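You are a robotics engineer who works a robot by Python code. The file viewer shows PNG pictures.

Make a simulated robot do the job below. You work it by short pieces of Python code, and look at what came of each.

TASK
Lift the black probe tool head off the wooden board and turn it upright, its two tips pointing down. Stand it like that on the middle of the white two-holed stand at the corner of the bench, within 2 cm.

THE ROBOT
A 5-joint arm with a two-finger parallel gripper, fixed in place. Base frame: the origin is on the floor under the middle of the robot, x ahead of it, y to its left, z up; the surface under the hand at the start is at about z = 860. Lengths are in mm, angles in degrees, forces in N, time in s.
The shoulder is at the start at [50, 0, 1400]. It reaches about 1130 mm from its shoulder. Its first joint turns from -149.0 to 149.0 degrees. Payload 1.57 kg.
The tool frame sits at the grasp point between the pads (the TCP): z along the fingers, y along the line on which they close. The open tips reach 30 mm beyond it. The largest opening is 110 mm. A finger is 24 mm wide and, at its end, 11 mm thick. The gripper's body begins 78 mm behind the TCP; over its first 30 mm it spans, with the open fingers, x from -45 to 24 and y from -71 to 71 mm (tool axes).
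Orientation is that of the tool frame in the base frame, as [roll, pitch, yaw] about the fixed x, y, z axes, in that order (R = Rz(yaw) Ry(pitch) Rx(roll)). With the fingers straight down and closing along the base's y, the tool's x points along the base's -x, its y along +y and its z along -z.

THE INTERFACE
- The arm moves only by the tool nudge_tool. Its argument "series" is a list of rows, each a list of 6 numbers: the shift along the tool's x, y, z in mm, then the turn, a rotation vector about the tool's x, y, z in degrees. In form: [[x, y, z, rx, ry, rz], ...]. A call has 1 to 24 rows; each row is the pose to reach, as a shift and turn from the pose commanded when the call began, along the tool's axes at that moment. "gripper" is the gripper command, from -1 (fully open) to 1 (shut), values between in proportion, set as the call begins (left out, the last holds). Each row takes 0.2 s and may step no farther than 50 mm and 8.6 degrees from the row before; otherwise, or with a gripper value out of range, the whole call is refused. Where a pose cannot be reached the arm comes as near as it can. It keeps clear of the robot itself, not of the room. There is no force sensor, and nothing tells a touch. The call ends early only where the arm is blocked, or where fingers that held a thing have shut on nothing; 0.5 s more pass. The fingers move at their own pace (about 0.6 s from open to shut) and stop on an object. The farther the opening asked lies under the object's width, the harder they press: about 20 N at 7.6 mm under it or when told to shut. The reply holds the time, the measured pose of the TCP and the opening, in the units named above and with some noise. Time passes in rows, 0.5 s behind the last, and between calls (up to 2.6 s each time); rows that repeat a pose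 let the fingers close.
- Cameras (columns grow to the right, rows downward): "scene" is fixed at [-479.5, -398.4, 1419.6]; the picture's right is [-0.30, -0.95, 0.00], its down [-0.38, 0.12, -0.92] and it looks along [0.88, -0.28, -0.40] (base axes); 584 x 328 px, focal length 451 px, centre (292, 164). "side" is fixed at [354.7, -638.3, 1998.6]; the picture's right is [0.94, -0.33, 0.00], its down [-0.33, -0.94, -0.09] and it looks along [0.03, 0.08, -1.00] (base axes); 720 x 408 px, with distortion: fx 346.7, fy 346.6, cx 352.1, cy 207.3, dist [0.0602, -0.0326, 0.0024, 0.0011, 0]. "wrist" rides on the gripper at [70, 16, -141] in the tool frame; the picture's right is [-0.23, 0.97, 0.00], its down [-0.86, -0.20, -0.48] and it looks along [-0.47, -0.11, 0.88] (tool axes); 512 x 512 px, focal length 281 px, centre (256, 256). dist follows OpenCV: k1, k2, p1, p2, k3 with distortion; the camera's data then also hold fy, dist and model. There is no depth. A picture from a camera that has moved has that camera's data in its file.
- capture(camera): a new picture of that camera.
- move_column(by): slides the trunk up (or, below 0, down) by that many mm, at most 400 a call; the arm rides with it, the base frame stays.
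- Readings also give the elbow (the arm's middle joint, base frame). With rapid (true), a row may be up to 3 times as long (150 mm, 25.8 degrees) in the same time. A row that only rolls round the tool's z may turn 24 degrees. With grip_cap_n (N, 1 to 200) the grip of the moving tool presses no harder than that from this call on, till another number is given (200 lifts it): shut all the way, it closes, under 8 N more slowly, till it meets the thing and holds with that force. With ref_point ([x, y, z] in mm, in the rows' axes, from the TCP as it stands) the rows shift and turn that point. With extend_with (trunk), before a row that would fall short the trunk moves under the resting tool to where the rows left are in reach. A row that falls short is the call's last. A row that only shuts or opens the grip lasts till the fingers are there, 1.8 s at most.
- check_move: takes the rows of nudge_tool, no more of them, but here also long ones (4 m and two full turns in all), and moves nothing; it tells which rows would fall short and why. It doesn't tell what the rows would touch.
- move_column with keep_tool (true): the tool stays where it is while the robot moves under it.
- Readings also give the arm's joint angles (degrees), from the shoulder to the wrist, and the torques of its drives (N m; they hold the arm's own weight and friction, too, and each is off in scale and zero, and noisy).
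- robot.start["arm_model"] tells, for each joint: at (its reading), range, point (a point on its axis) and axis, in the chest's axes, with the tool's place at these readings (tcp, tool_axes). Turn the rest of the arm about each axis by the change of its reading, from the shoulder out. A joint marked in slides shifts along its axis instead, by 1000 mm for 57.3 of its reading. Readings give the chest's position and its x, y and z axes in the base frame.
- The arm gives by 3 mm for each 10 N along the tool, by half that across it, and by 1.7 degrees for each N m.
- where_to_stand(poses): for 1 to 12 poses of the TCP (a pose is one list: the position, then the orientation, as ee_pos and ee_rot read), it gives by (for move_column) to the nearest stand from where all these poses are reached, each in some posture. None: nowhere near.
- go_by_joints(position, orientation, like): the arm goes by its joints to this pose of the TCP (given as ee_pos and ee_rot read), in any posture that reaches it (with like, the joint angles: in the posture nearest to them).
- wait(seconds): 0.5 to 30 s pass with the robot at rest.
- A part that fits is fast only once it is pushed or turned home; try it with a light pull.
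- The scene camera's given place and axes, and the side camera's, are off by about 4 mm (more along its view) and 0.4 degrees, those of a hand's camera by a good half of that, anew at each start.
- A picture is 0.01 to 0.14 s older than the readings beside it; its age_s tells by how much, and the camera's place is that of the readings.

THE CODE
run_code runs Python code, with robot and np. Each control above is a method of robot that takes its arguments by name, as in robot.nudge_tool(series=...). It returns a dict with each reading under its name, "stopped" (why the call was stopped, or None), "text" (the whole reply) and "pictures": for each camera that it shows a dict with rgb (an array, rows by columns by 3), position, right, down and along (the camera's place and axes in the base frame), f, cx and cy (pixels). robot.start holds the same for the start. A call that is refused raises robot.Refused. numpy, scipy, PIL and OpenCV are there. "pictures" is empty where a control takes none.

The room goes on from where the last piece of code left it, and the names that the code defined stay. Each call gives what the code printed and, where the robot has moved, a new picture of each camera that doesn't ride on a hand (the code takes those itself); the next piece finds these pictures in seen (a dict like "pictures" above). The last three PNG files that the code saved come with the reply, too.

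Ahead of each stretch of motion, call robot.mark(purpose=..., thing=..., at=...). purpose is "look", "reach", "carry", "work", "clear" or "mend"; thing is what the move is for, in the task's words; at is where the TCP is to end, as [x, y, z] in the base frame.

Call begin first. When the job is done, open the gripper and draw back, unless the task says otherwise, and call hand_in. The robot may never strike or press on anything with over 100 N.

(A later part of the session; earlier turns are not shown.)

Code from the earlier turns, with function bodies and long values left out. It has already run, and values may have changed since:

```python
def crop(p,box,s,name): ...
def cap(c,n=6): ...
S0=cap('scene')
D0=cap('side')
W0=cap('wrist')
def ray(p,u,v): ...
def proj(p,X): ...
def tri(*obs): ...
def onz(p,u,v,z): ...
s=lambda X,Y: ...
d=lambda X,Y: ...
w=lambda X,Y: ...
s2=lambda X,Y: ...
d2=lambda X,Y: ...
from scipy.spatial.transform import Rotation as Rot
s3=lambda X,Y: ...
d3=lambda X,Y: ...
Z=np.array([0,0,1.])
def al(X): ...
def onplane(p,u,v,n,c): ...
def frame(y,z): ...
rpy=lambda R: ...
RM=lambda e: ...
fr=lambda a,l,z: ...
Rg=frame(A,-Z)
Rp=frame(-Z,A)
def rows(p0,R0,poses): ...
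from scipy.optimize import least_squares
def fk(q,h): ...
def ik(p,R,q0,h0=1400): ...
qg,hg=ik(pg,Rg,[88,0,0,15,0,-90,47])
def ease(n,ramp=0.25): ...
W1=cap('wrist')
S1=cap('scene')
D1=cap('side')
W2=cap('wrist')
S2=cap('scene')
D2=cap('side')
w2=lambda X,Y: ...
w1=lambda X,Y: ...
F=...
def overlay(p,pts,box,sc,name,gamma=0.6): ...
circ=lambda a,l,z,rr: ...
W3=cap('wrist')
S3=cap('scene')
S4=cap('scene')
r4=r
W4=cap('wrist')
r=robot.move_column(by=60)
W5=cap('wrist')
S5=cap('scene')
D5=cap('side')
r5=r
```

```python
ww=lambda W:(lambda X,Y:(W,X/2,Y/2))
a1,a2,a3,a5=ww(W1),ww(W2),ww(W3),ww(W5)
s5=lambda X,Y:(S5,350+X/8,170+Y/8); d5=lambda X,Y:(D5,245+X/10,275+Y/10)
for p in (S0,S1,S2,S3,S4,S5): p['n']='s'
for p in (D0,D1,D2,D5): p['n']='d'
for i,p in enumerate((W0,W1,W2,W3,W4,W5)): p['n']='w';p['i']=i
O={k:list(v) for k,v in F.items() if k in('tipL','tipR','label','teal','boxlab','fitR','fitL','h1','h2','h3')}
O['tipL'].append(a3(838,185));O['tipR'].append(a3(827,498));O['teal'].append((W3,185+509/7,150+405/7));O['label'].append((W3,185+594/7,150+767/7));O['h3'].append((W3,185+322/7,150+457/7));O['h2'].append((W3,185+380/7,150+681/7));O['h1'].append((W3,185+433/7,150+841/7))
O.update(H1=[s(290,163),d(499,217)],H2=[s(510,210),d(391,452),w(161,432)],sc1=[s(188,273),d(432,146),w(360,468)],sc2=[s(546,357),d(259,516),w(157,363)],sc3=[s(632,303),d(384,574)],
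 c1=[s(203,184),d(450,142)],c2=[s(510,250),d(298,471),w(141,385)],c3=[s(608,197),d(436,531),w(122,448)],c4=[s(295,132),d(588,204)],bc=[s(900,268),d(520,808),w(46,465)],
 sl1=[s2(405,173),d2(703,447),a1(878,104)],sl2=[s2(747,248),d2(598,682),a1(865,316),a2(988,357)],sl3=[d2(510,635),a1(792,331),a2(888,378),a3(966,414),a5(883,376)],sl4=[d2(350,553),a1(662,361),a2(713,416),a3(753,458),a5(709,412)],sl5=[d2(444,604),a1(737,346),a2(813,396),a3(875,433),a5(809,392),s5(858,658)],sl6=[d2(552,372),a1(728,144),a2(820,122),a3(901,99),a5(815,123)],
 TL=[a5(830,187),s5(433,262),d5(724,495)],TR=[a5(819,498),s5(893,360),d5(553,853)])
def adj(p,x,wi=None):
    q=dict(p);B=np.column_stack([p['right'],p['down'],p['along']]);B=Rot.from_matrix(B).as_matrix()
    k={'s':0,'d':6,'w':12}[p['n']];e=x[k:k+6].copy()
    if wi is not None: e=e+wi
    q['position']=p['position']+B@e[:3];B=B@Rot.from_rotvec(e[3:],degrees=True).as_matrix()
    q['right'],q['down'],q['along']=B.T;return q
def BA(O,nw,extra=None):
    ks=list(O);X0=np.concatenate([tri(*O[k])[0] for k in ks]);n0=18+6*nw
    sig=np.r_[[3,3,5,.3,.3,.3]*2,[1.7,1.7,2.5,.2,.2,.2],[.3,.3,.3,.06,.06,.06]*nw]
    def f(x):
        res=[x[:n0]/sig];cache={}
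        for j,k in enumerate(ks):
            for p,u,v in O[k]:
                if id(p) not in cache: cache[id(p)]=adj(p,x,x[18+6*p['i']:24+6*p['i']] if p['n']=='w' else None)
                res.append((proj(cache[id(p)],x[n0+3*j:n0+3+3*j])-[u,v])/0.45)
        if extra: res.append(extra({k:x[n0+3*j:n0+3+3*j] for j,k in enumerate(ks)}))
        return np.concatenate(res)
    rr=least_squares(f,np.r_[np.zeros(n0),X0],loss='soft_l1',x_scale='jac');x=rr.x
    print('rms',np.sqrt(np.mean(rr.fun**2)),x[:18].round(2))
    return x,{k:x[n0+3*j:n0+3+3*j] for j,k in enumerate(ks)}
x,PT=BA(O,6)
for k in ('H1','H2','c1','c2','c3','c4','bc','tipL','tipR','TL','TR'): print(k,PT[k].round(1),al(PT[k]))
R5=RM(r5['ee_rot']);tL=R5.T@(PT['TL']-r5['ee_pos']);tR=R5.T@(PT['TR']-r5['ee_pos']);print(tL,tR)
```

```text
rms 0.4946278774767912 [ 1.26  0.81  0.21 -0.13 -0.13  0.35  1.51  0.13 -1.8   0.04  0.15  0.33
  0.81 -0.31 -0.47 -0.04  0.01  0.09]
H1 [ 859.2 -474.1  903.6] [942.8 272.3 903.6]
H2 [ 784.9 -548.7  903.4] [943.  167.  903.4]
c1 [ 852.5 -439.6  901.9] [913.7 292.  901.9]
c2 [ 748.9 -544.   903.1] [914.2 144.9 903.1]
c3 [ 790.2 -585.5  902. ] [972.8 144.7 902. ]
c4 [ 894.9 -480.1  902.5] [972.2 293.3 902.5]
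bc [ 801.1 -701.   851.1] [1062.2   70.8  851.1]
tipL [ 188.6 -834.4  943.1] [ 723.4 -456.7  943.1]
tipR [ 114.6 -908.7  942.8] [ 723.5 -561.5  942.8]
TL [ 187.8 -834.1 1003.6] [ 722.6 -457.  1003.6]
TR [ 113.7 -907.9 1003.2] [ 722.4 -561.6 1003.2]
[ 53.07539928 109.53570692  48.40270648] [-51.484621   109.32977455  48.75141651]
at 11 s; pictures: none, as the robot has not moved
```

```python
tm=np.array([0.8,109.4,46.5])
H=1289.0
tgt=fr(941.5,219,0)-Rp@tm; tgt[2]=H+0.2
qp,hp=ik(tgt,Rp,[29,0,0,8,-90,-16,0]);print(tgt,qp,hp)
qa=qg.copy()
pa,Ra=fk(qa,H)
ps=[fk(qa+(qp-qa)*u,H) for u in np.linspace(0,1,25)]
for (p,R),(p_,R_) in zip(ps[1:],ps):
    print(p.round(),(p+R@tm).round(),round(np.linalg.norm(p-p_),1),round(Rot.from_matrix(R@R_.T).magnitude()*57.3,1),(R.T@-Z).round(2))
print(robot.check_move(series=rows(pa,Ra,ps[1:]))['text'])
```

```text
[ 788.28263967 -477.43849866 1289.2       ] [ 2.84673759e+01  0.00000000e+00  0.00000000e+00  7.36450356e+00
 -8.99824282e+01 -1.65236831e+01 -2.01497895e-02] 1289.0257437386483
[  93. -800. 1052.] [ 174. -874. 1005.] 20.4 6.6 [0.08 0.01 1.  ]
[ 114. -806. 1055.] [ 197. -875. 1006.] 21.2 6.8 [0.17 0.02 0.99]
[ 135. -811. 1059.] [ 221. -876. 1009.] 22.3 6.9 [0.25 0.05 0.97]
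[ 157. -816. 1064.] [ 246. -876. 1012.] 23.6 7.0 [0.32 0.07 0.94]
[ 181. -820. 1072.] [ 272. -875. 1017.] 25.1 7.1 [0.39 0.11 0.91]
[ 206. -823. 1080.] [ 298. -872. 1023.] 26.8 7.2 [0.46 0.15 0.88]
[ 233. -825. 1090.] [ 325. -869. 1030.] 28.5 7.3 [0.52 0.19 0.83]
[ 261. -825. 1102.] [ 354. -864. 1038.] 30.3 7.4 [0.57 0.24 0.79]
[ 291. -824. 1114.] [ 383. -857. 1046.] 32.1 7.4 [0.61 0.3  0.74]
[ 322. -820. 1127.] [ 413. -849. 1055.] 33.9 7.5 [0.64 0.36 0.68]
[ 354. -815. 1140.] [ 443. -838. 1065.] 35.7 7.6 [0.66 0.42 0.63]
[ 388. -806. 1154.] [ 474. -826. 1075.] 37.4 7.6 [0.67 0.48 0.57]
[ 423. -796. 1169.] [ 506. -812. 1085.] 39.1 7.7 [0.67 0.55 0.51]
[ 458. -782. 1183.] [ 537. -795. 1095.] 40.7 7.7 [0.65 0.61 0.45]
[ 495. -765. 1197.] [ 569. -777. 1105.] 42.2 7.8 [0.63 0.67 0.39]
[ 531. -746. 1211.] [ 600. -756. 1115.] 43.6 7.8 [0.6  0.73 0.33]
[ 567. -723. 1224.] [ 631. -733. 1125.] 44.9 7.8 [0.55 0.79 0.27]
[ 603. -696. 1237.] [ 662. -707. 1134.] 46.1 7.8 [0.49 0.84 0.22]
[ 638. -667. 1249.] [ 692. -680. 1144.] 47.1 7.9 [0.43 0.89 0.17]
[ 672. -635. 1260.] [ 720. -650. 1152.] 48.1 7.9 [0.36 0.93 0.12]
[ 704. -599. 1269.] [ 748. -618. 1160.] 48.8 7.9 [0.27 0.96 0.08]
[ 734. -561. 1277.] [ 774. -584. 1167.] 49.5 7.9 [0.19 0.98 0.05]
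[ 763. -520. 1284.] [ 798. -548. 1174.] 50.0 7.9 [0.1  1.   0.02]
[ 788. -477. 1289.] [ 821. -511. 1180.] 50.4 7.9 [ 0.  1. -0.]
every row is in reach
at 11 s; pictures: scene, side
```

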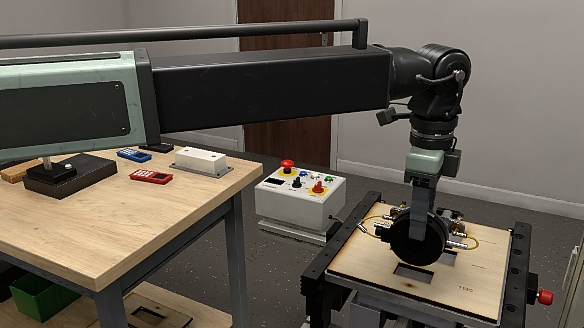

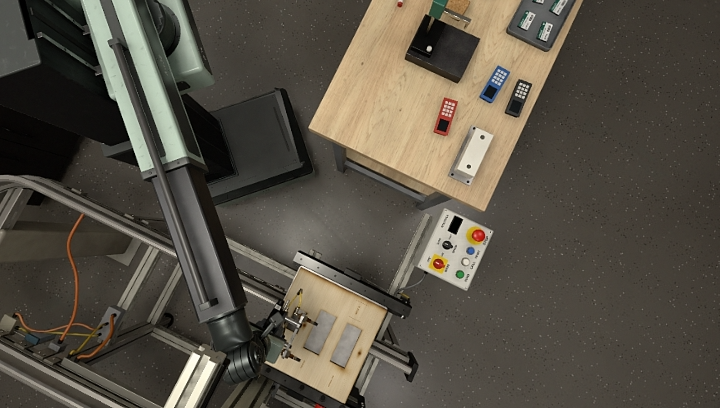

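```python
def wristc(q,h):
    p,R=fk(q,h); return p-R[:,2]*238.0
def pose_u(u,v,k=0.7):
    R1=fk(qa+(qp-qa)*u,H)[1]
    R2=Rot.from_rotvec(Z*np.pi*u).as_matrix()@Rg@Rot.from_rotvec([np.pi/2*u,0,0]).as_matrix()
    R=R1@Rot.from_rotvec(k*Rot.from_matrix(R1.T@R2).as_rotvec()).as_matrix()
    return wristc(qa+(qp-qa)*v,H)+238*R[:,2],R
uu=np.linspace(0,1,201);Rs=[pose_u(u,u)[1] for u in uu]
sarc=np.r_[0,np.cumsum([Rot.from_matrix(a.T@b).magnitude()*57.3 for a,b in zip(Rs,Rs[1:])])];print(sarc[-1])
wgt=np.ones(24);wgt[[0,-1]]=0.45;wgt[[1,-2]]=0.85
us=np.interp(np.cumsum(wgt)/wgt.sum()*sarc[-1],sarc,uu)
wv=np.interp(np.arange(24),[0,3,10,20,23],[.4,1.5,1.3,.5,.2]);vs=np.cumsum(wv)/wv.sum()
ps=[(pa,Ra)]+[pose_u(u,v) for u,v in zip(us,vs)];q=qa
for (p,R),(p_,R_) in zip(ps[1:],ps):
    q,h=ik(p,R,q,H)
    print(p.round(),(p+R@tm).round(),round(np.linalg.norm(p-p_),1),round(Rot.from_matrix(R@R_.T).magnitude()*57.3,2),(R.T@-Z).round(2),q[[0,3,4,5,6]].round(1))
ser=rows(pa,Ra,ps[1:])
print(robot.check_move(series=ser)['text'])
```

```text
191.30922244568117
[  82. -790. 1051.] [ 163. -861. 1002.] 9.0 3.81 [0.01 0.03 1.  ] [ 87.2  15.6  -1.6 -90.5  44.3]
[  96. -782. 1052.] [ 181. -844.  997.] 16.0 7.19 [0.04 0.07 1.  ] [ 85.2  15.3  -4.7 -91.   39.8]
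[ 119. -773. 1054.] [ 208. -822.  993.] 25.3 8.46 [0.07 0.13 0.99] [ 82.3  14.9  -8.5 -91.3  35.1]
[ 154. -760. 1057.] [ 244. -798.  990.] 37.0 8.46 [0.09 0.2  0.98] [ 78.4  14.4 -12.5 -91.2  31.5]
[ 186. -749. 1061.] [ 276. -775.  988.] 35.0 8.46 [0.12 0.26 0.96] [ 74.6  13.8 -16.5 -90.8  27.9]
[ 218. -738. 1066.] [ 305. -754.  988.] 33.7 8.46 [0.14 0.32 0.94] [ 70.8  13.3 -20.6 -90.   24.3]
[ 249. -728. 1073.] [ 332. -735.  989.] 33.0 8.46 [0.17 0.39 0.91] [ 67.1  12.8 -24.8 -88.8  20.8]
[ 279. -719. 1081.] [ 357. -718.  991.] 33.1 8.46 [0.18 0.45 0.87] [ 63.5  12.3 -28.9 -87.3  17.4]
[ 310. -710. 1090.] [ 382. -703.  995.] 33.6 8.46 [0.2  0.51 0.84] [ 60.   11.8 -33.  -85.4  14.1]
[ 342. -701. 1100.] [ 406. -689. 1001.] 34.7 8.46 [0.21 0.57 0.79] [ 56.6  11.3 -37.  -83.1  11. ]
[ 375. -691. 1112.] [ 431. -677. 1008.] 36.2 8.46 [0.22 0.63 0.75] [ 53.2  10.8 -40.9 -80.5   8.1]
[ 409. -682. 1124.] [ 457. -666. 1017.] 36.6 8.46 [0.22 0.69 0.69] [ 50.   10.4 -44.7 -77.5   5.3]
[ 442. -672. 1137.] [ 483. -657. 1027.] 37.4 8.46 [0.22 0.74 0.64] [ 47.   10.  -48.4 -74.    2.6]
[ 477. -662. 1151.] [ 511. -650. 1038.] 38.4 8.46 [0.21 0.79 0.58] [ 44.3   9.6 -52.  -70.2   0.1]
[ 512. -651. 1166.] [ 540. -642. 1051.] 39.5 8.46 [0.2  0.83 0.52] [ 41.7   9.2 -55.4 -65.9  -2.2]
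[ 547. -639. 1181.] [ 570. -634. 1064.] 40.6 8.46 [0.19 0.87 0.46] [ 39.4   8.9 -58.6 -61.2  -4.2]
[ 583. -625. 1196.] [ 603. -625. 1079.] 41.7 8.46 [0.17 0.9  0.39] [ 37.3   8.6 -61.8 -56.1  -6. ]
[ 619. -608. 1211.] [ 637. -615. 1094.] 42.5 8.46 [0.15 0.93 0.33] [ 35.3   8.3 -64.9 -50.6  -7.4]
[ 655. -589. 1227.] [ 672. -602. 1110.] 43.1 8.46 [0.13 0.96 0.26] [ 33.6   8.1 -68.1 -44.8  -8.5]
[ 689. -568. 1242.] [ 708. -586. 1126.] 43.4 8.46 [0.1  0.97 0.2 ] [ 32.1   7.9 -71.4 -38.6  -8.9]
[ 722. -543. 1257.] [ 743. -568. 1142.] 43.4 8.46 [0.07 0.99 0.14] [ 30.8   7.7 -75.1 -32.1  -8.6]
[ 753. -517. 1271.] [ 778. -546. 1159.] 42.5 8.46 [0.04 1.   0.08] [ 29.8   7.5 -79.8 -25.3  -6.9]
[ 776. -493. 1283.] [ 806. -525. 1172.] 36.1 7.19 [0.01 1.   0.03] [ 29.    7.4 -85.6 -19.5  -3.4]
[ 788. -477. 1289.] [ 821. -511. 1180.] 20.5 3.81 [ 0.  1. -0.] [ 28.5   7.4 -90.  -16.5  -0. ]
every row is in reach
at 11 s; pictures: scene, side
```

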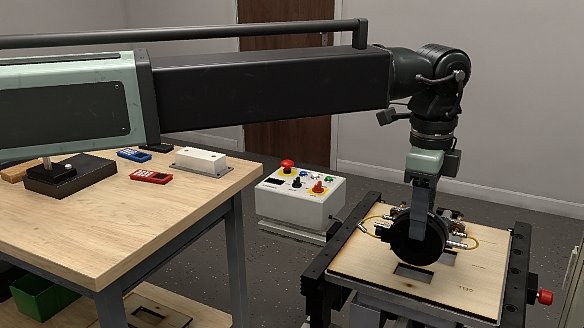

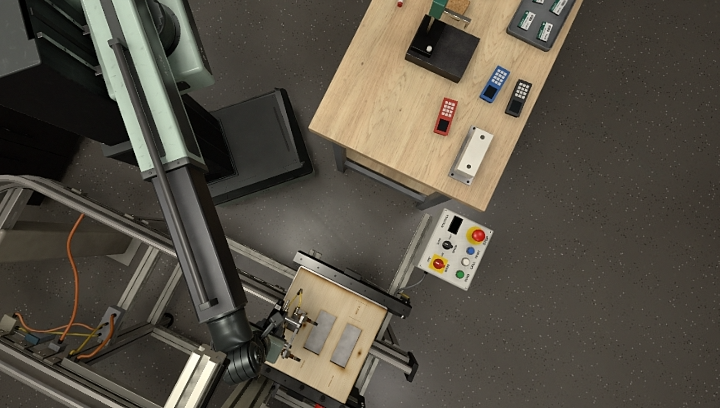

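```python
rail=[tri(s2(148,95),d2(836,270)),tri(s2(90,166),d2(722,215)),tri(s2(43,228),d2(637,172))];print(rail)
btn=tri((S0,287,163),(D0,478,235));print(btn)
objp=[np.array(v,float) for v in [(110,22,65),(-95,42,58),(53,110,47),(-52,110,47)]]+[np.array([45*np.cos(t),y,47+45*np.sin(t)]) for t in np.linspace(0,6.28,16) for y in(-20,40)]
low=min((p+R@o)[2] for p,R in ps for o in objp);print('lowest',low)
assert low-max(q_[0][2] for q_ in rail)>20
robot.mark(purpose='carry',thing='black probe tool head',at=[float(tgt[0]),float(tgt[1]),980.0])
r=robot.nudge_tool(series=ser);print(r['text']);r6=r
W6=cap('wrist');S6=cap('scene');D6=cap('side')
crop(W6,(0,0,512,512),2,'a.png')
```

```text
[(array([ 385.7, -853.9,  894.7]), [1.3, 1.3]), (array([ 339.5, -807.8,  895.5]), [0.5, 0.5]), (array([ 304.9, -772.9,  894.5]), [0.5, 0.5])]
(array([ 737.9, -763.3,  875.5]), [2.2, 2.2])
lowest 957.7377871237684
time_s: 16.0
ee_pos: [790.0, -477.8, 1284.6]
ee_rot: [-90.2, 0.3, -135.3]
gripper_width: 40.2
joint angles: [28.3, 0.0, 0.0, 7.4, -89.3, -17.0, -0.4]
joint torques: [0.57, -0.1, -0.03, -0.26, -1.05, 0.03, -0.03]
elbow: [533.5, -259.6, 1284.9]
joints allow a turn about the tool's z of: [170.0, -170.0]
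trunk travel left (down, up): [-782.0, 188.0]
chest position: [0.9, -0.6, 1286.3]
chest axes: [[1.0, -0.0001, -0.0008], [0.0001, 1.0, 0.0004], [0.0008, -0.0004, 1.0]]
at 16 s; pictures: scene, side, a.png
```

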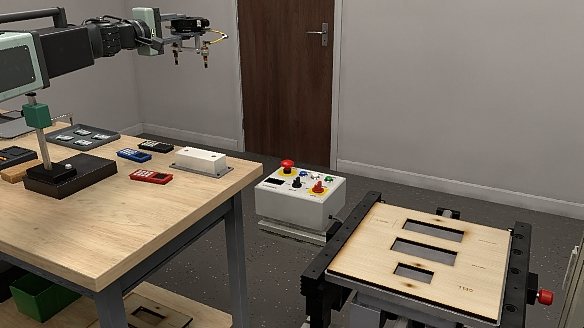

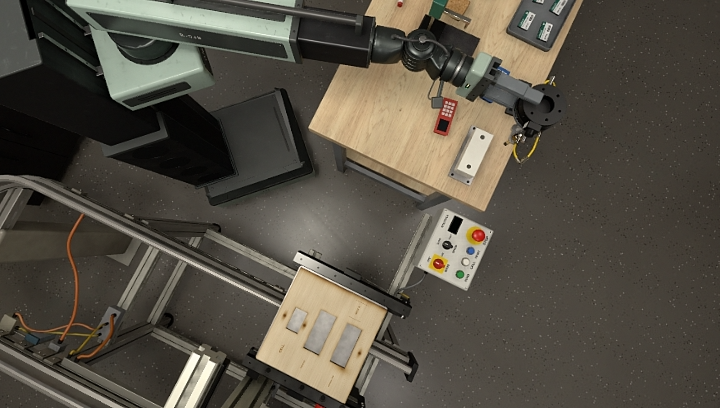

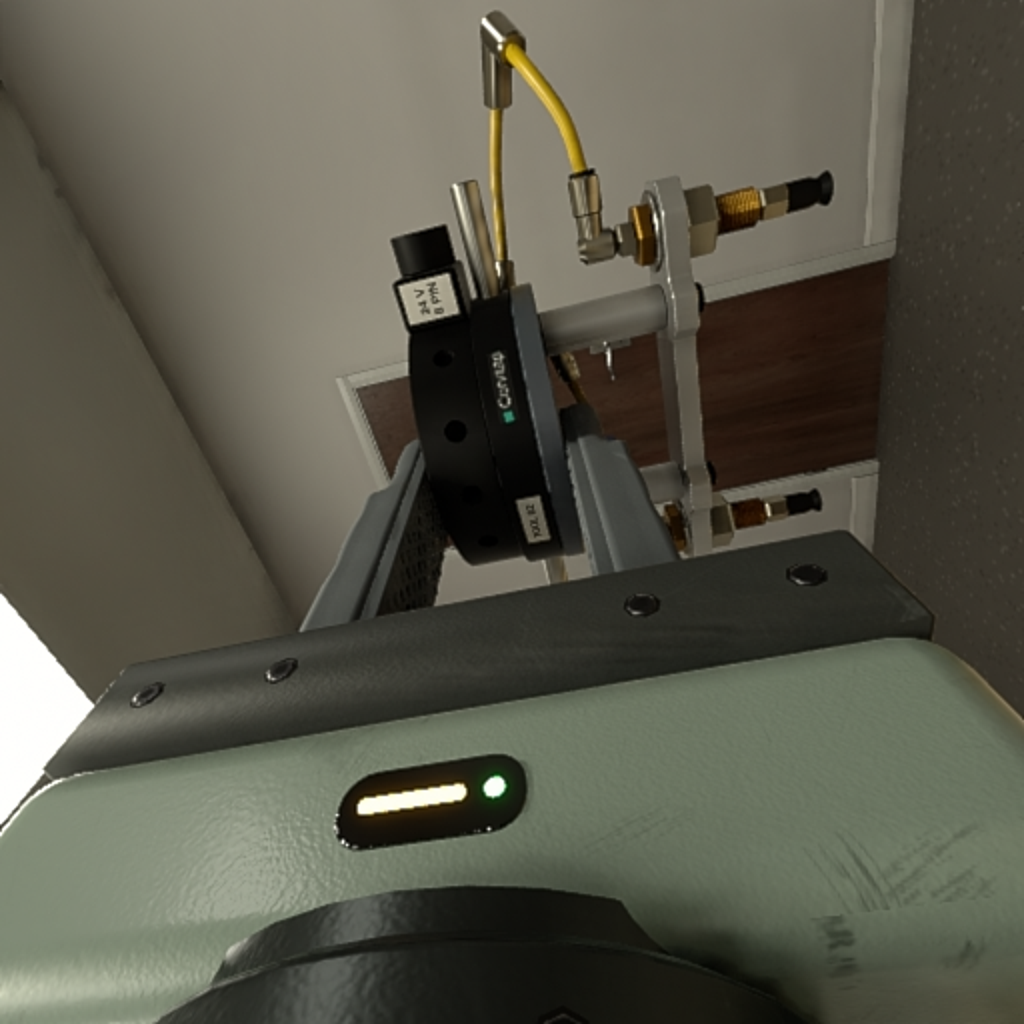

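```python
r=robot.move_column(by=-248);print(r['text']);r7=r
W7=cap('wrist');S7=cap('scene');D7=cap('side')
crop(W7,(332,40,512,300),5,'a.png');crop(S7,(150,95,260,185),10,'b.png');crop(D7,(440,110,520,195),11,'c.png')
```

```text
time_s: 19.3
ee_pos: [788.2, -477.9, 1036.8]
ee_rot: [-90.3, 0.0, -134.8]
gripper_width: 40.2
joint angles: [28.6, 0.0, 0.0, 7.3, -88.8, -16.2, -1.0]
joint torques: [0.2, -0.09, -0.04, 0.25, -0.98, 0.07, -0.07]
elbow: [533.5, -263.3, 1039.4]
trunk travel left (down, up): [-534.0, 436.0]
chest position: [0.3, -1.5, 1039.4]
chest axes: [[1.0, 0.0, -0.0007], [0.0, 1.0, 0.0004], [0.0007, -0.0004, 1.0]]
at 19 s; pictures: scene, side, a.png, b.png, c.png
```

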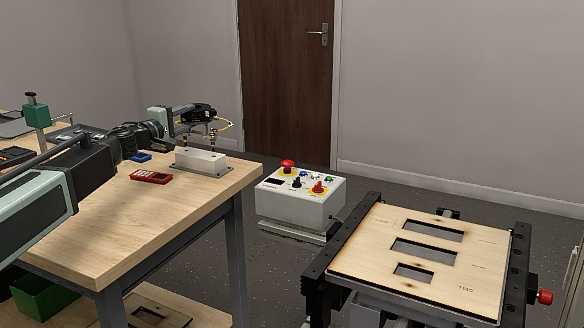

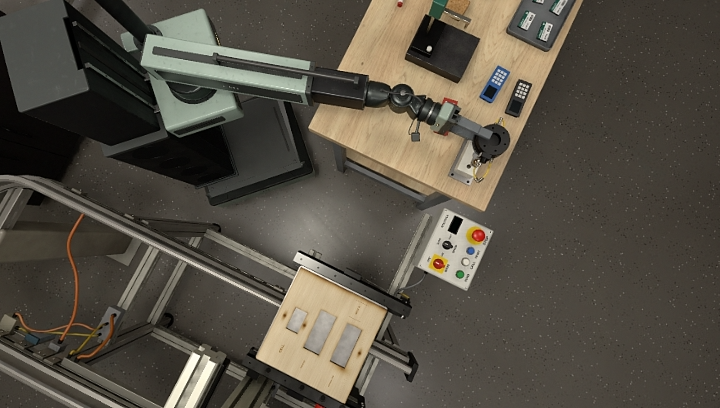

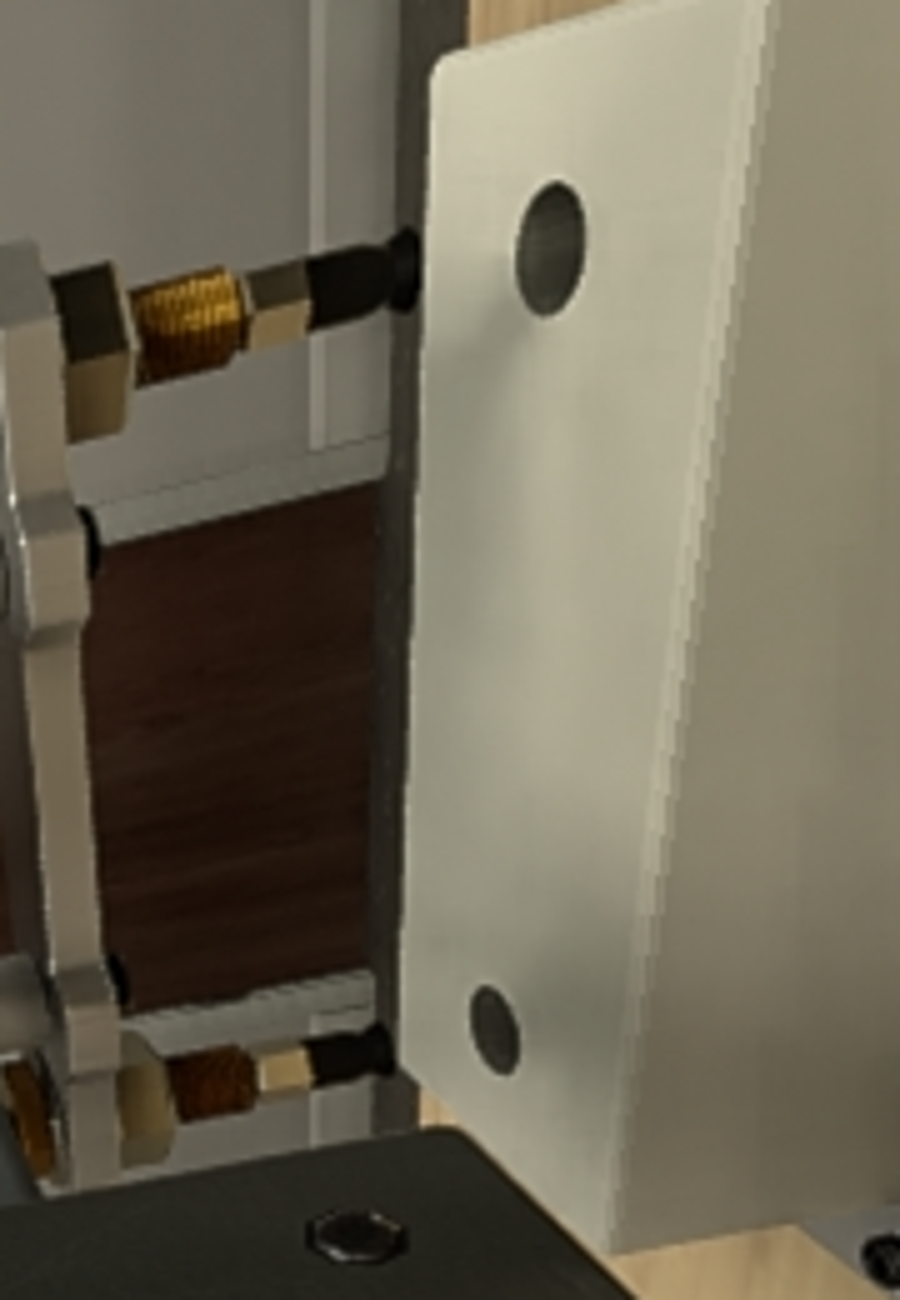

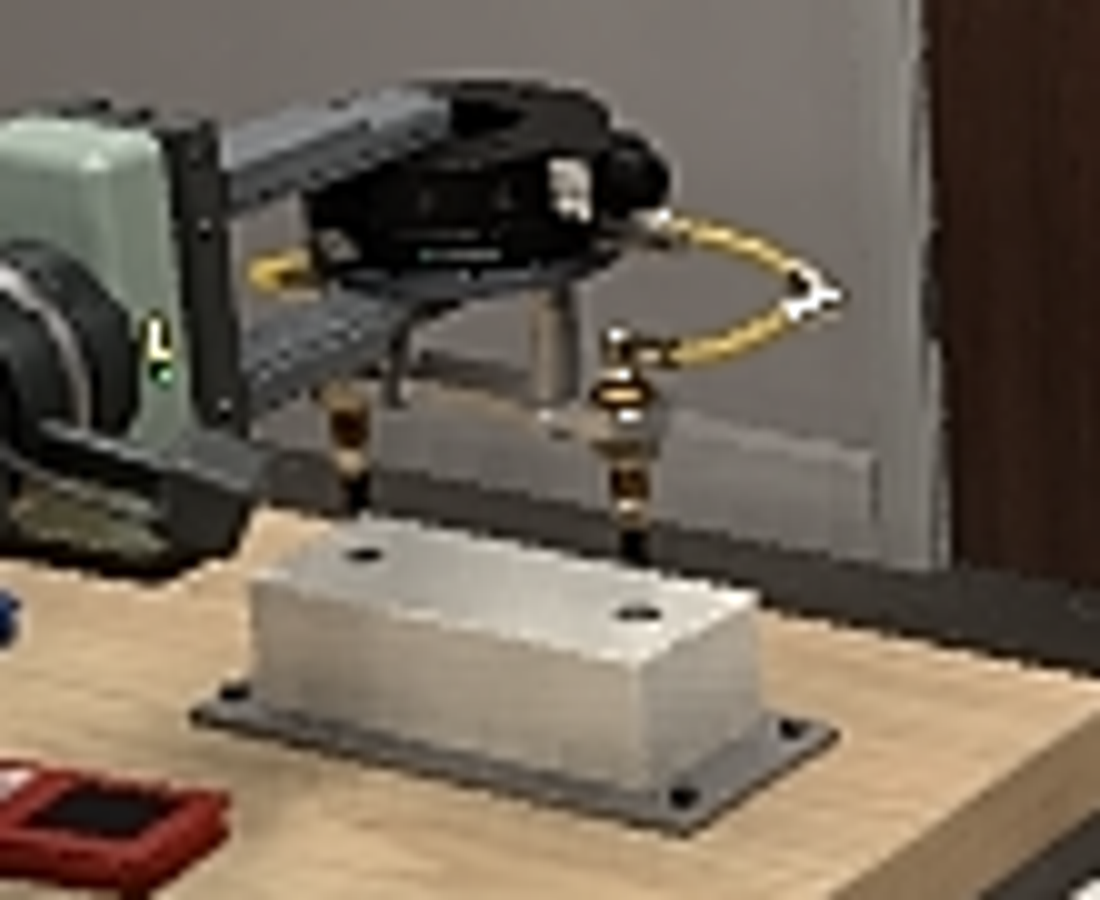

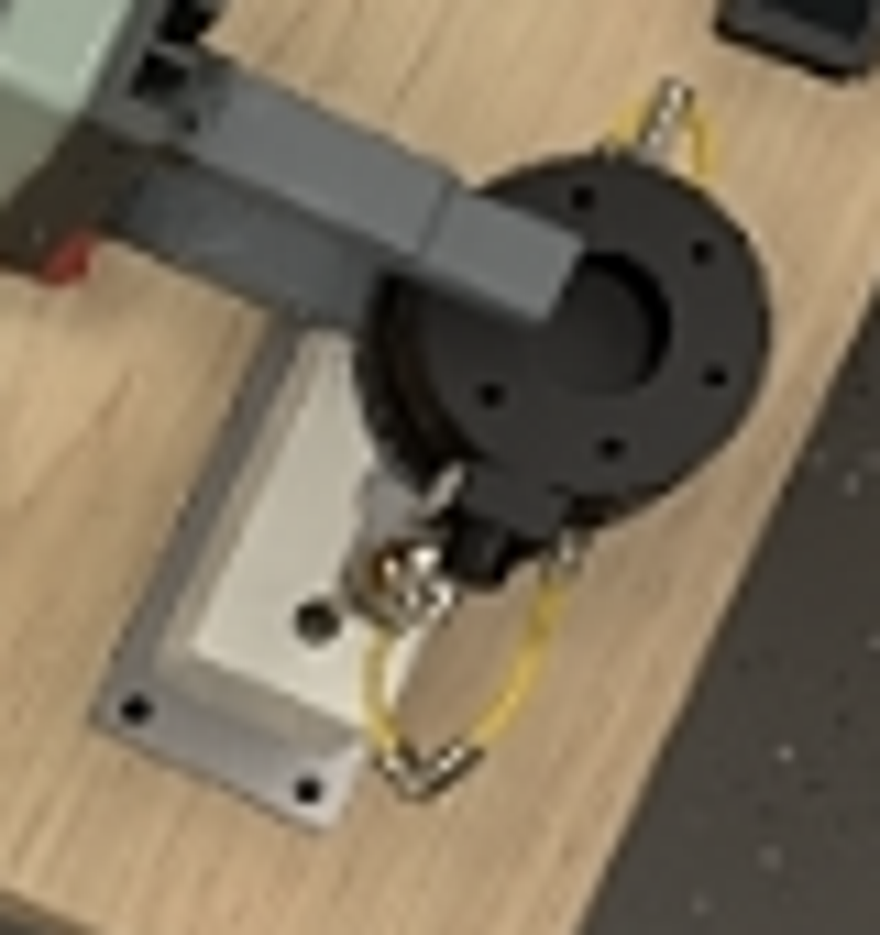

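```python
overlay(S6,[],(150,5,240,80),12,'a.png',0.7);overlay(D6,[],(490,65,580,170),10,'b.png',0.7);overlay(W7,[],(350,65,460,280),6,'c.png',0.5)
for _ in range(3):
    p=robot.capture(camera='wrist')['pictures']['wrist'];print(p['position'],p['along'])
print(W7['position'],W7['along'])
for W,rr in((W4,r4),(W5,r5),(W6,r6),(W7,r7)):
    R=RM(rr['ee_rot']);print(R.T@(W['position']-rr['ee_pos']),R.T@W['along'],R.T@W['right'])
```

```text
[ 639.  -429.4 1021.1] [ 0.9518 -0.2892  0.1028]
[ 639.  -429.4 1021.1] [ 0.9518 -0.2892  0.1028]
[ 639.  -429.4 1021.1] [ 0.9518 -0.2892  0.1028]
[ 639.  -429.4 1021.1] [ 0.9518 -0.2892  0.1028]
[  71.13033363   18.14847866 -141.07135911] [-0.46774373 -0.11064078  0.87688558] [-0.22713272  0.97382337  0.00169458]
[  69.43788591   18.38477631 -140.        ] [-0.4681754  -0.11136932  0.8766    ] [-0.22797123  0.97368604  0.002     ]
[  71.18809616   17.42098471 -141.34462939] [-0.46499226 -0.10713485  0.87876166] [-0.22780188  0.97371826 -0.00178041]
[  70.7172434    16.43304337 -139.95858877] [-0.46546298 -0.10740179  0.87859933] [-0.22792554  0.9736221  -0.00167265]
at 19 s; pictures: a.png, b.png, c.png
```

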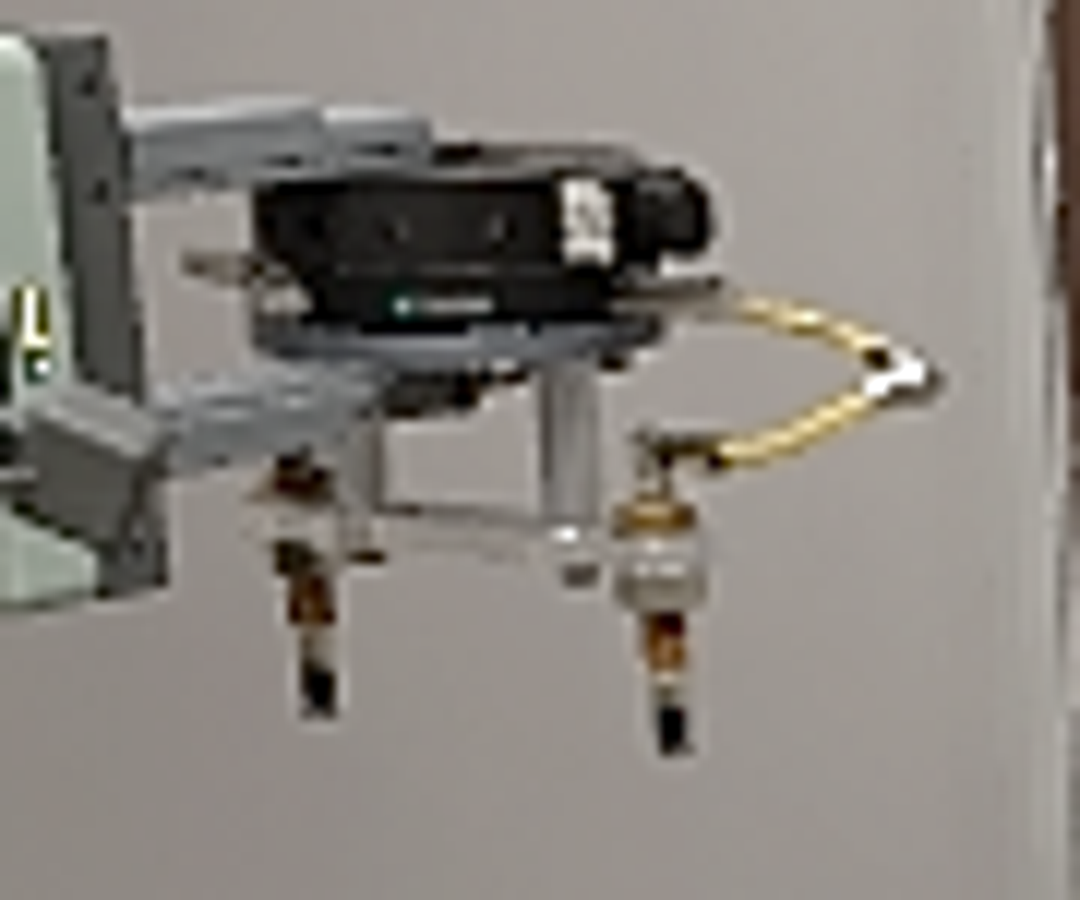

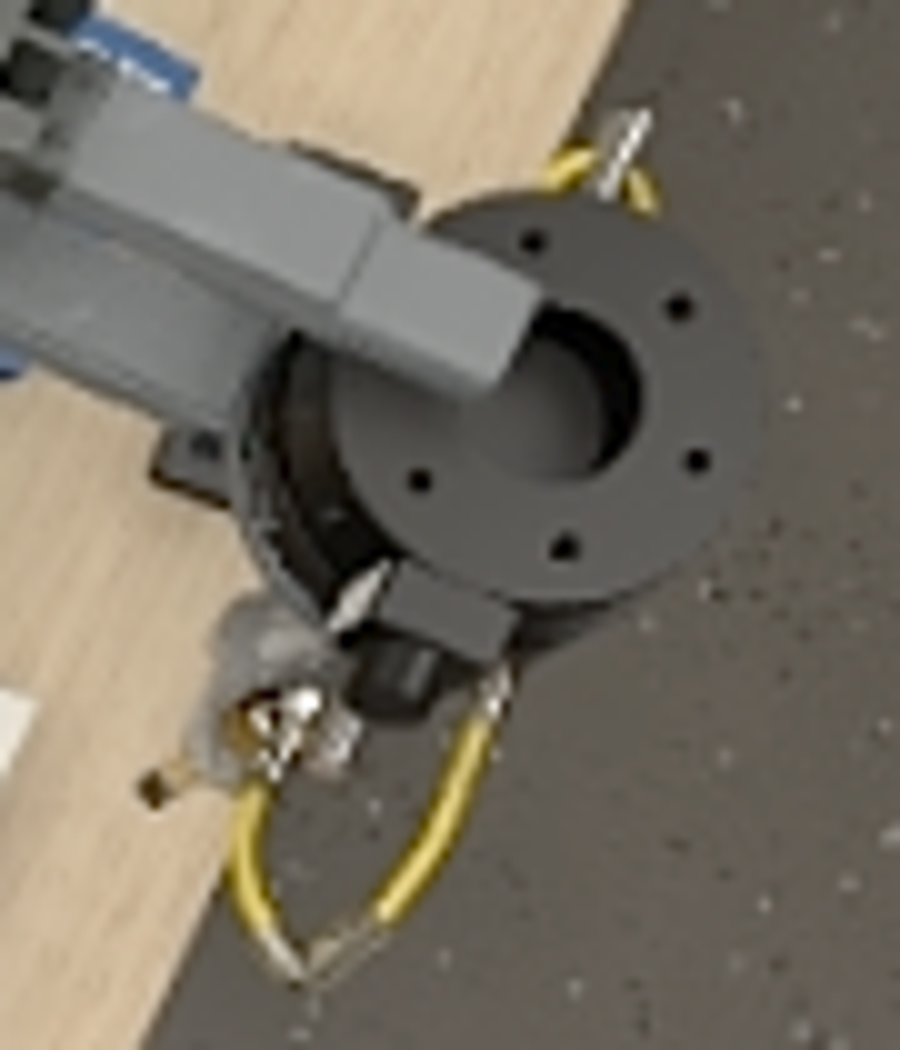

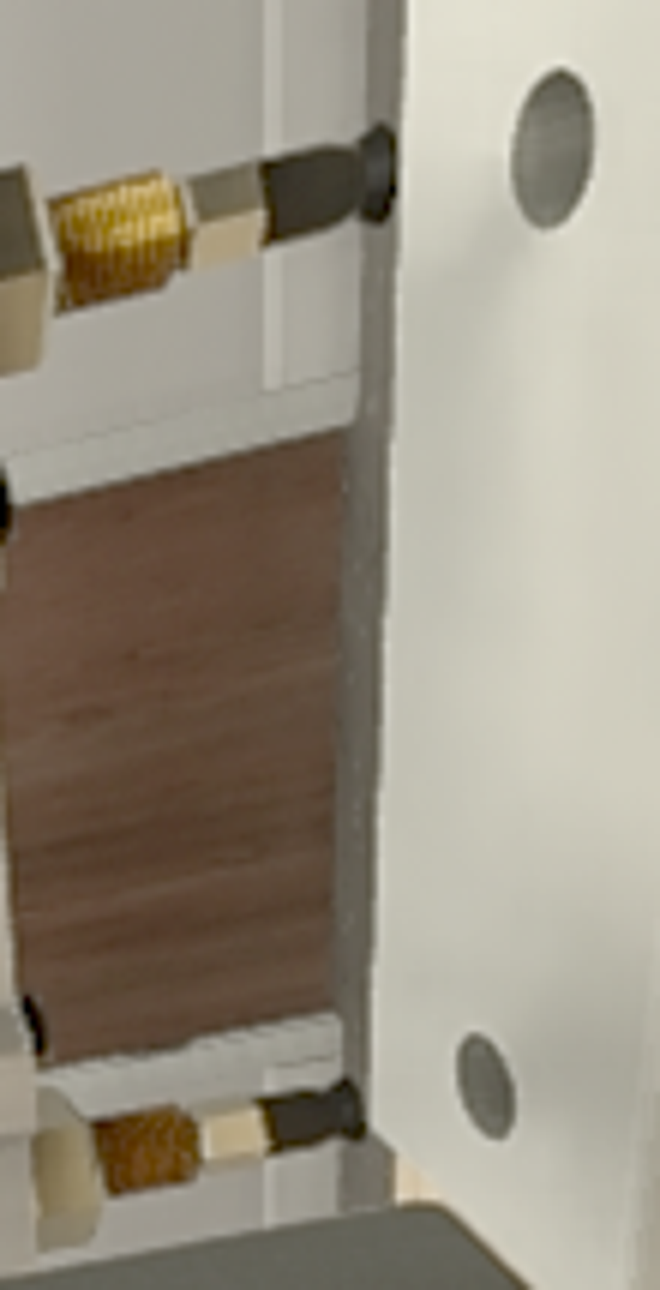

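```python
for p in (S6,S7): p['n']='s'
for p in (D6,D7): p['n']='d'
WS=[W0,W1,W2,W3,W4,W5,W6,W7]
for i,p in enumerate(WS): p['n']='w';p['i']=i
for i,pp_ in ((5,(S5,D5)),(6,(S6,D6)),(7,(S7,D7))):
    for p in pp_: p['i']=i
s6=lambda X,Y:(S6,150+X/12,5+Y/12);d6=lambda X,Y:(D6,490+X/10,65+Y/10)
s7=lambda X,Y:(S7,150+X/10,95+Y/10);d7=lambda X,Y:(D7,440+X/11,110+Y/11)
w7=lambda X,Y:(W7,350+X/6,65+Y/6);w7a=lambda X,Y:(W7,332+X/5,40+Y/5);a7=ww(W7)
O2={k:list(v) for k,v in O.items() if k not in('TL','TR','tipL','tipR')}
O2['H2']+=[w7(553,148),s7(638,612),d7(318,622)];O2['H1']+=[w7(486,1086),s7(363,554)];O2['sc1'].append(w7a(888,1258))
O2['@TL']=[w7(377,173),s5(433,262),d5(722,494),s6(673,751),d6(150,791),s7(634,562)]
O2['@TR']=[w7(349,1109),s5(893,360),d5(551,852),s6(320,714),s7(357,509)]
O2['@teal']=[(W7,185+486/7,150+410/7),s6(404,303),s7(430,254)]
O2['@box']=[a7(427,301),s6(586,221),s7(570,187),d5(329,322),d6(360,598),s5(297,440)]
O2['@fitR']=[s5(938,610),d6(641,112),d7(680,85),s6(184,262)]
O2['@b1']=[s5(396,488),d6(420,480),d7(490,394)];O2['@b2']=[s5(378,617),d6(565,548),d7(612,447)];O2['@b3']=[s5(505,713),d6(697,461),d7(715,376)];O2['@b4']=[s5(648,685),d6(680,306),d7(703,250)];O2['@b5']=[s5(667,551),d6(534,241),d7(583,197)]
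def pj(p,X):
    dd=X-p['position'];xx,yy=dd@p['right']/(dd@p['along']),dd@p['down']/(dd@p['along'])
    if 'dist' in p:
        k1,k2,p1,p2,_=p['dist'];r2=xx*xx+yy*yy;g=1+k1*r2+k2*r2*r2
        return np.array([p['cx']+p['f']*(xx*g+2*p1*xx*yy+p2*(r2+2*xx*xx)),p['cy']+p['fy']*(yy*g+p1*(r2+2*yy*yy)+2*p2*xx*yy)])
    return np.array([p['cx']+p['f']*xx,p['cy']+p['f']*yy])
Bm=lambda p:np.column_stack([p['right'],p['down'],p['along']])
def BA2(O,WS,last):
    nw=len(WS);ks=list(O);n0=18+6*nw
    X0=np.concatenate([np.array([30,0,180.]) if k[0]=='@' else tri(*O[k])[0] for k in ks])
    sig=np.r_[[3,3,5,.3,.3,.3]*2,[1.7,1.7,2.5,.2,.2,.2],[.5,.5,.5,.1,.1,.1]*nw]
    def cams(x): return [adj(p,x,x[18+6*i:24+6*i]) for i,p in enumerate(WS)],{'s':adj(S0,x),'d':adj(D0,x)}
    def f(x):
        Wc,Fx=cams(x);res=[x[:n0]/sig]
        for j,k in enumerate(ks):
            for p,u,v in O[k]:
                X=x[n0+3*j:n0+3+3*j]
                if k[0]=='@': X=Wc[p['i']]['position']+Bm(Wc[p['i']])@X
                res.append((pj(Wc[p['i']] if p['n']=='w' else Fx[p['n']],X)-[u,v])/(0.2 if k in('H1','H2','@TL','@TR') else 0.45))
        return np.concatenate(res)
    rr=least_squares(f,np.r_[np.zeros(n0),X0],x_scale='jac');rr=least_squares(f,rr.x,loss='soft_l1',x_scale='jac');x=rr.x
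    print('rms',np.sqrt(np.mean(rr.fun**2)),x[:18].round(2),x[18+6*last:24+6*last].round(2))
    Wc,Fx=cams(x);out={}
    for j,k in enumerate(ks):
        X=x[n0+3*j:n0+3+3*j];out[k]=Wc[last]['position']+Bm(Wc[last])@X if k[0]=='@' else X
    return x,out,Wc,Fx
x,PT,Wc,Fx=BA2(O2,WS,7)
for k in PT:
    if k[0] in '@Hcb': print(k,al(PT[k]))
print('off',al(PT['H2']-PT['@TL']),al(PT['H1']-PT['@TR']))
print('disk centre',al((PT['@b1']+PT['@b4']+PT['@b2']+PT['@b5'])/4),'tcp',al(r7['ee_pos']))
wq=lambda X,Y,z:onz(Wc[7],350+X/6,65+Y/6,z)
print('hole dia',np.linalg.norm(wq(560,68,PT['H2'][2])-wq(546,228,PT['H2'][2])),'tip dia',np.linalg.norm(wq(382,123,PT['@TL'][2])-wq(376,222,PT['@TL'][2])))
```

```text
rms 0.553444779966122 [ 0.67 -1.01 -0.99  0.05 -0.15  0.56  0.73 -1.42 -4.11  0.03  0.14  0.25
 -0.07  0.6  -4.85 -0.07 -0.06  0.16] [ 0.15  0.04 -0.23 -0.    0.01  0.04]
boxlab [ 602.8 -456.7  959.8]
H1 [939.7 270.3 912.5]
H2 [940.2 165.8 912.1]
c1 [910.5 289.6 911.7]
c2 [911.6 143.9 911.7]
c3 [969.7 143.6 910.7]
c4 [968.7 290.9 912.4]
bc [1058.6   70.   860.1]
@TL [937.9 163.8 929.8]
@TR [938.4 268.8 929.9]
@teal [ 899.1  196.6 1032.2]
@box [ 925.   165.3 1049.1]
@fitR [ 938.5  294.  1033.3]
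@b1 [ 923.8  188.5 1059.1]
@b2 [ 955.3  187.8 1059.9]
@b3 [ 971.3  215.8 1059.1]
@b4 [ 955.1  243.4 1060.1]
@b5 [ 923.3  243.5 1059.9]
off [  2.3   2.  -17.7] [  1.3   1.5 -17.4]
disk centre [ 939.4  215.8 1059.7] tcp [ 895.3  219.4 1036.8]
hole dia 13.797463535012591 tip dia 8.514693182963201
at 19 s; pictures: none, as the robot has not moved
```

```python
robot.mark(purpose='carry',thing='black probe tool head',at=[791.0,-477.9,984.0])
r=robot.nudge_tool(series=[[-1.9,0,2.0,0,0,0]]);print(r['text']);r8=r
W8=cap('wrist',3);S8=cap('scene',3);D8=cap('side',3)
overlay(W8,[],(350,65,460,280),6,'a.png',0.5);crop(S8,(150,95,260,185),10,'b.png')
```

```text
time_s: 19.8
ee_pos: [791.1, -477.8, 1037.1]
ee_rot: [-90.3, 0.0, -134.8]
gripper_width: 40.2
joint angles: [28.5, 0.0, 0.0, 7.5, -88.6, -16.4, -1.2]
joint torques: [0.22, -0.07, -0.02, -0.64, -1.14, 0.16, -0.02]
elbow: [533.2, -266.2, 1037.1]
joints allow a turn about the tool's z of: [170.0, -170.0]
trunk travel left (down, up): [-534.0, 436.0]
chest position: [0.3, -1.5, 1039.4]
chest axes: [[1.0, 0.0, -0.0008], [0.0, 1.0, 0.0004], [0.0008, -0.0004, 1.0]]
at 20 s; pictures: scene, side, a.png, b.png
```

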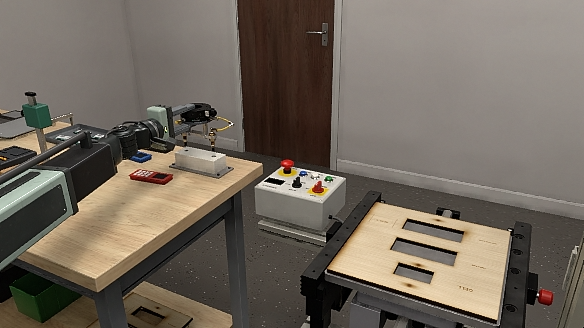

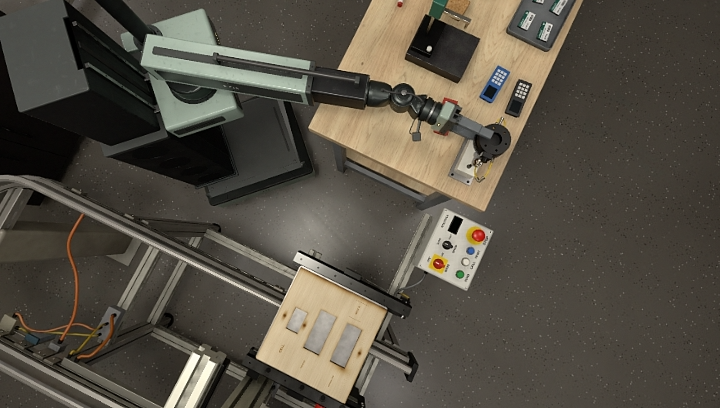

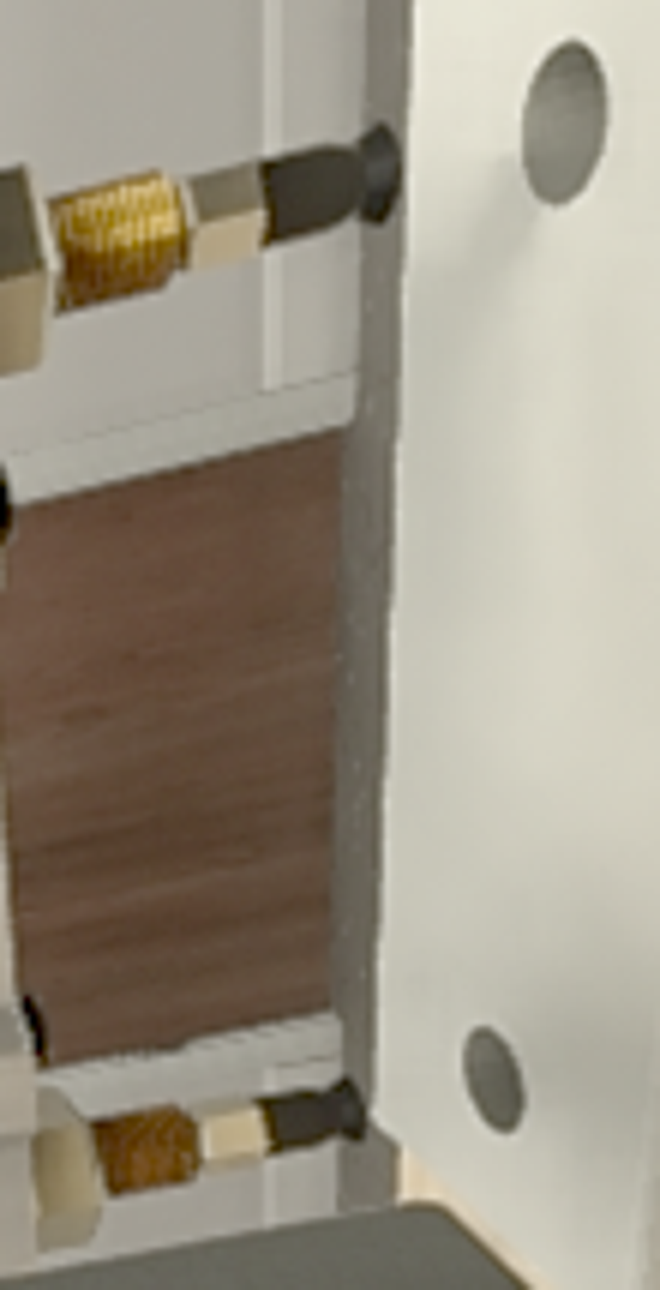

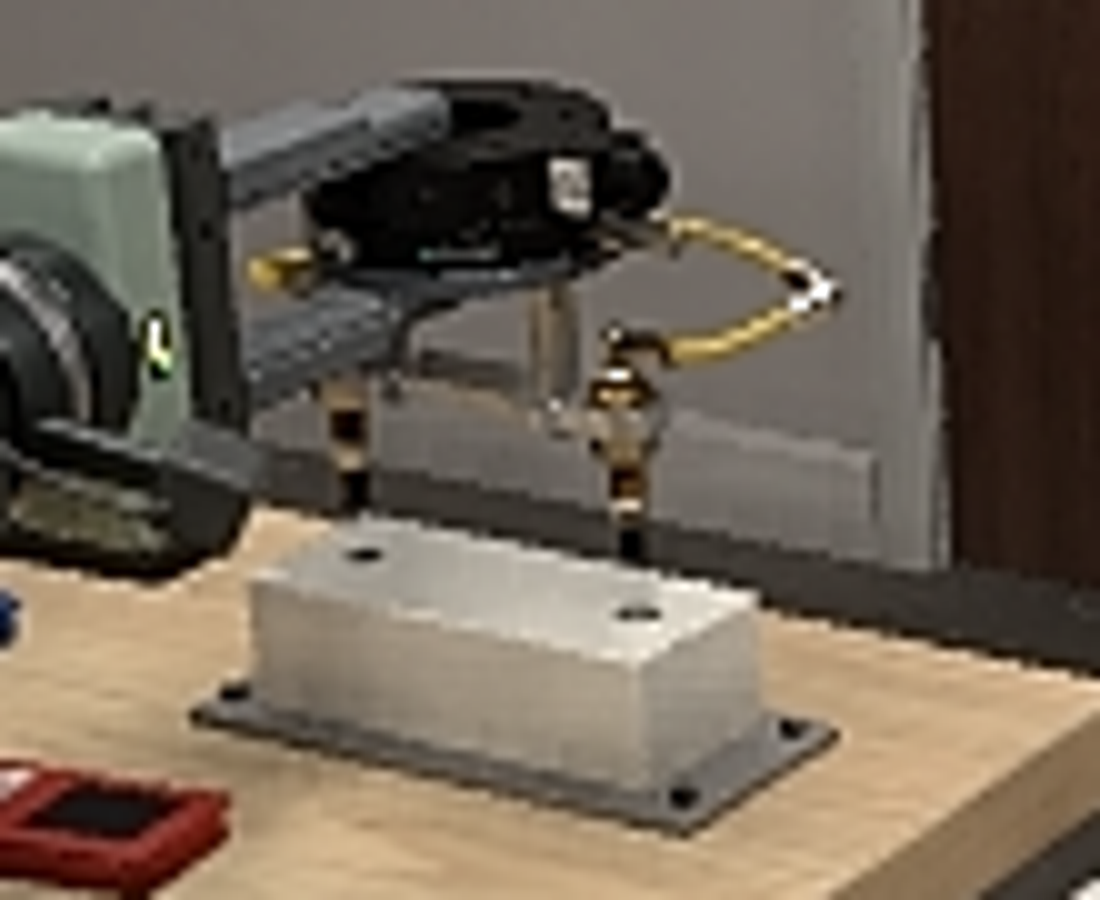

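```python
print('nut face / tip a:',al(onz(Wc[3],722/2,213/2,947)),al(onz(Wc[3],838/2,185/2,947)),'bar',al(onz(Wc[3],690/2,220/2,958)))
r=robot.move_column(by=-28);print(r['text']);r9=r
W9=cap('wrist',3);S9=cap('scene',3)
overlay(W9,[],(310,65,460,280),6,'a.png',0.6);crop(S9,(150,95,260,185),10,'b.png')
```

```text
nut face / tip a: [ 690. -455.  947.] [ 722.9 -455.4  947. ] bar [ 677.7 -453.7  958. ]
time_s: 20.8
ee_pos: [792.4, -478.1, 1008.0]
ee_rot: [-90.2, 0.1, -134.8]
gripper_width: 40.2
joint angles: [28.5, 0.0, 0.0, 7.5, -89.3, -16.4, -0.6]
joint torques: [0.25, -0.07, -0.02, 0.14, -1.0, 0.06, -0.09]
elbow: [536.2, -262.6, 1009.9]
trunk travel left (down, up): [-506.0, 464.0]
chest position: [1.7, -0.7, 1010.2]
chest axes: [[1.0, 0.0, -0.0007], [0.0, 1.0, 0.0004], [0.0007, -0.0004, 1.0]]
at 21 s; pictures: scene, side, a.png, b.png
```

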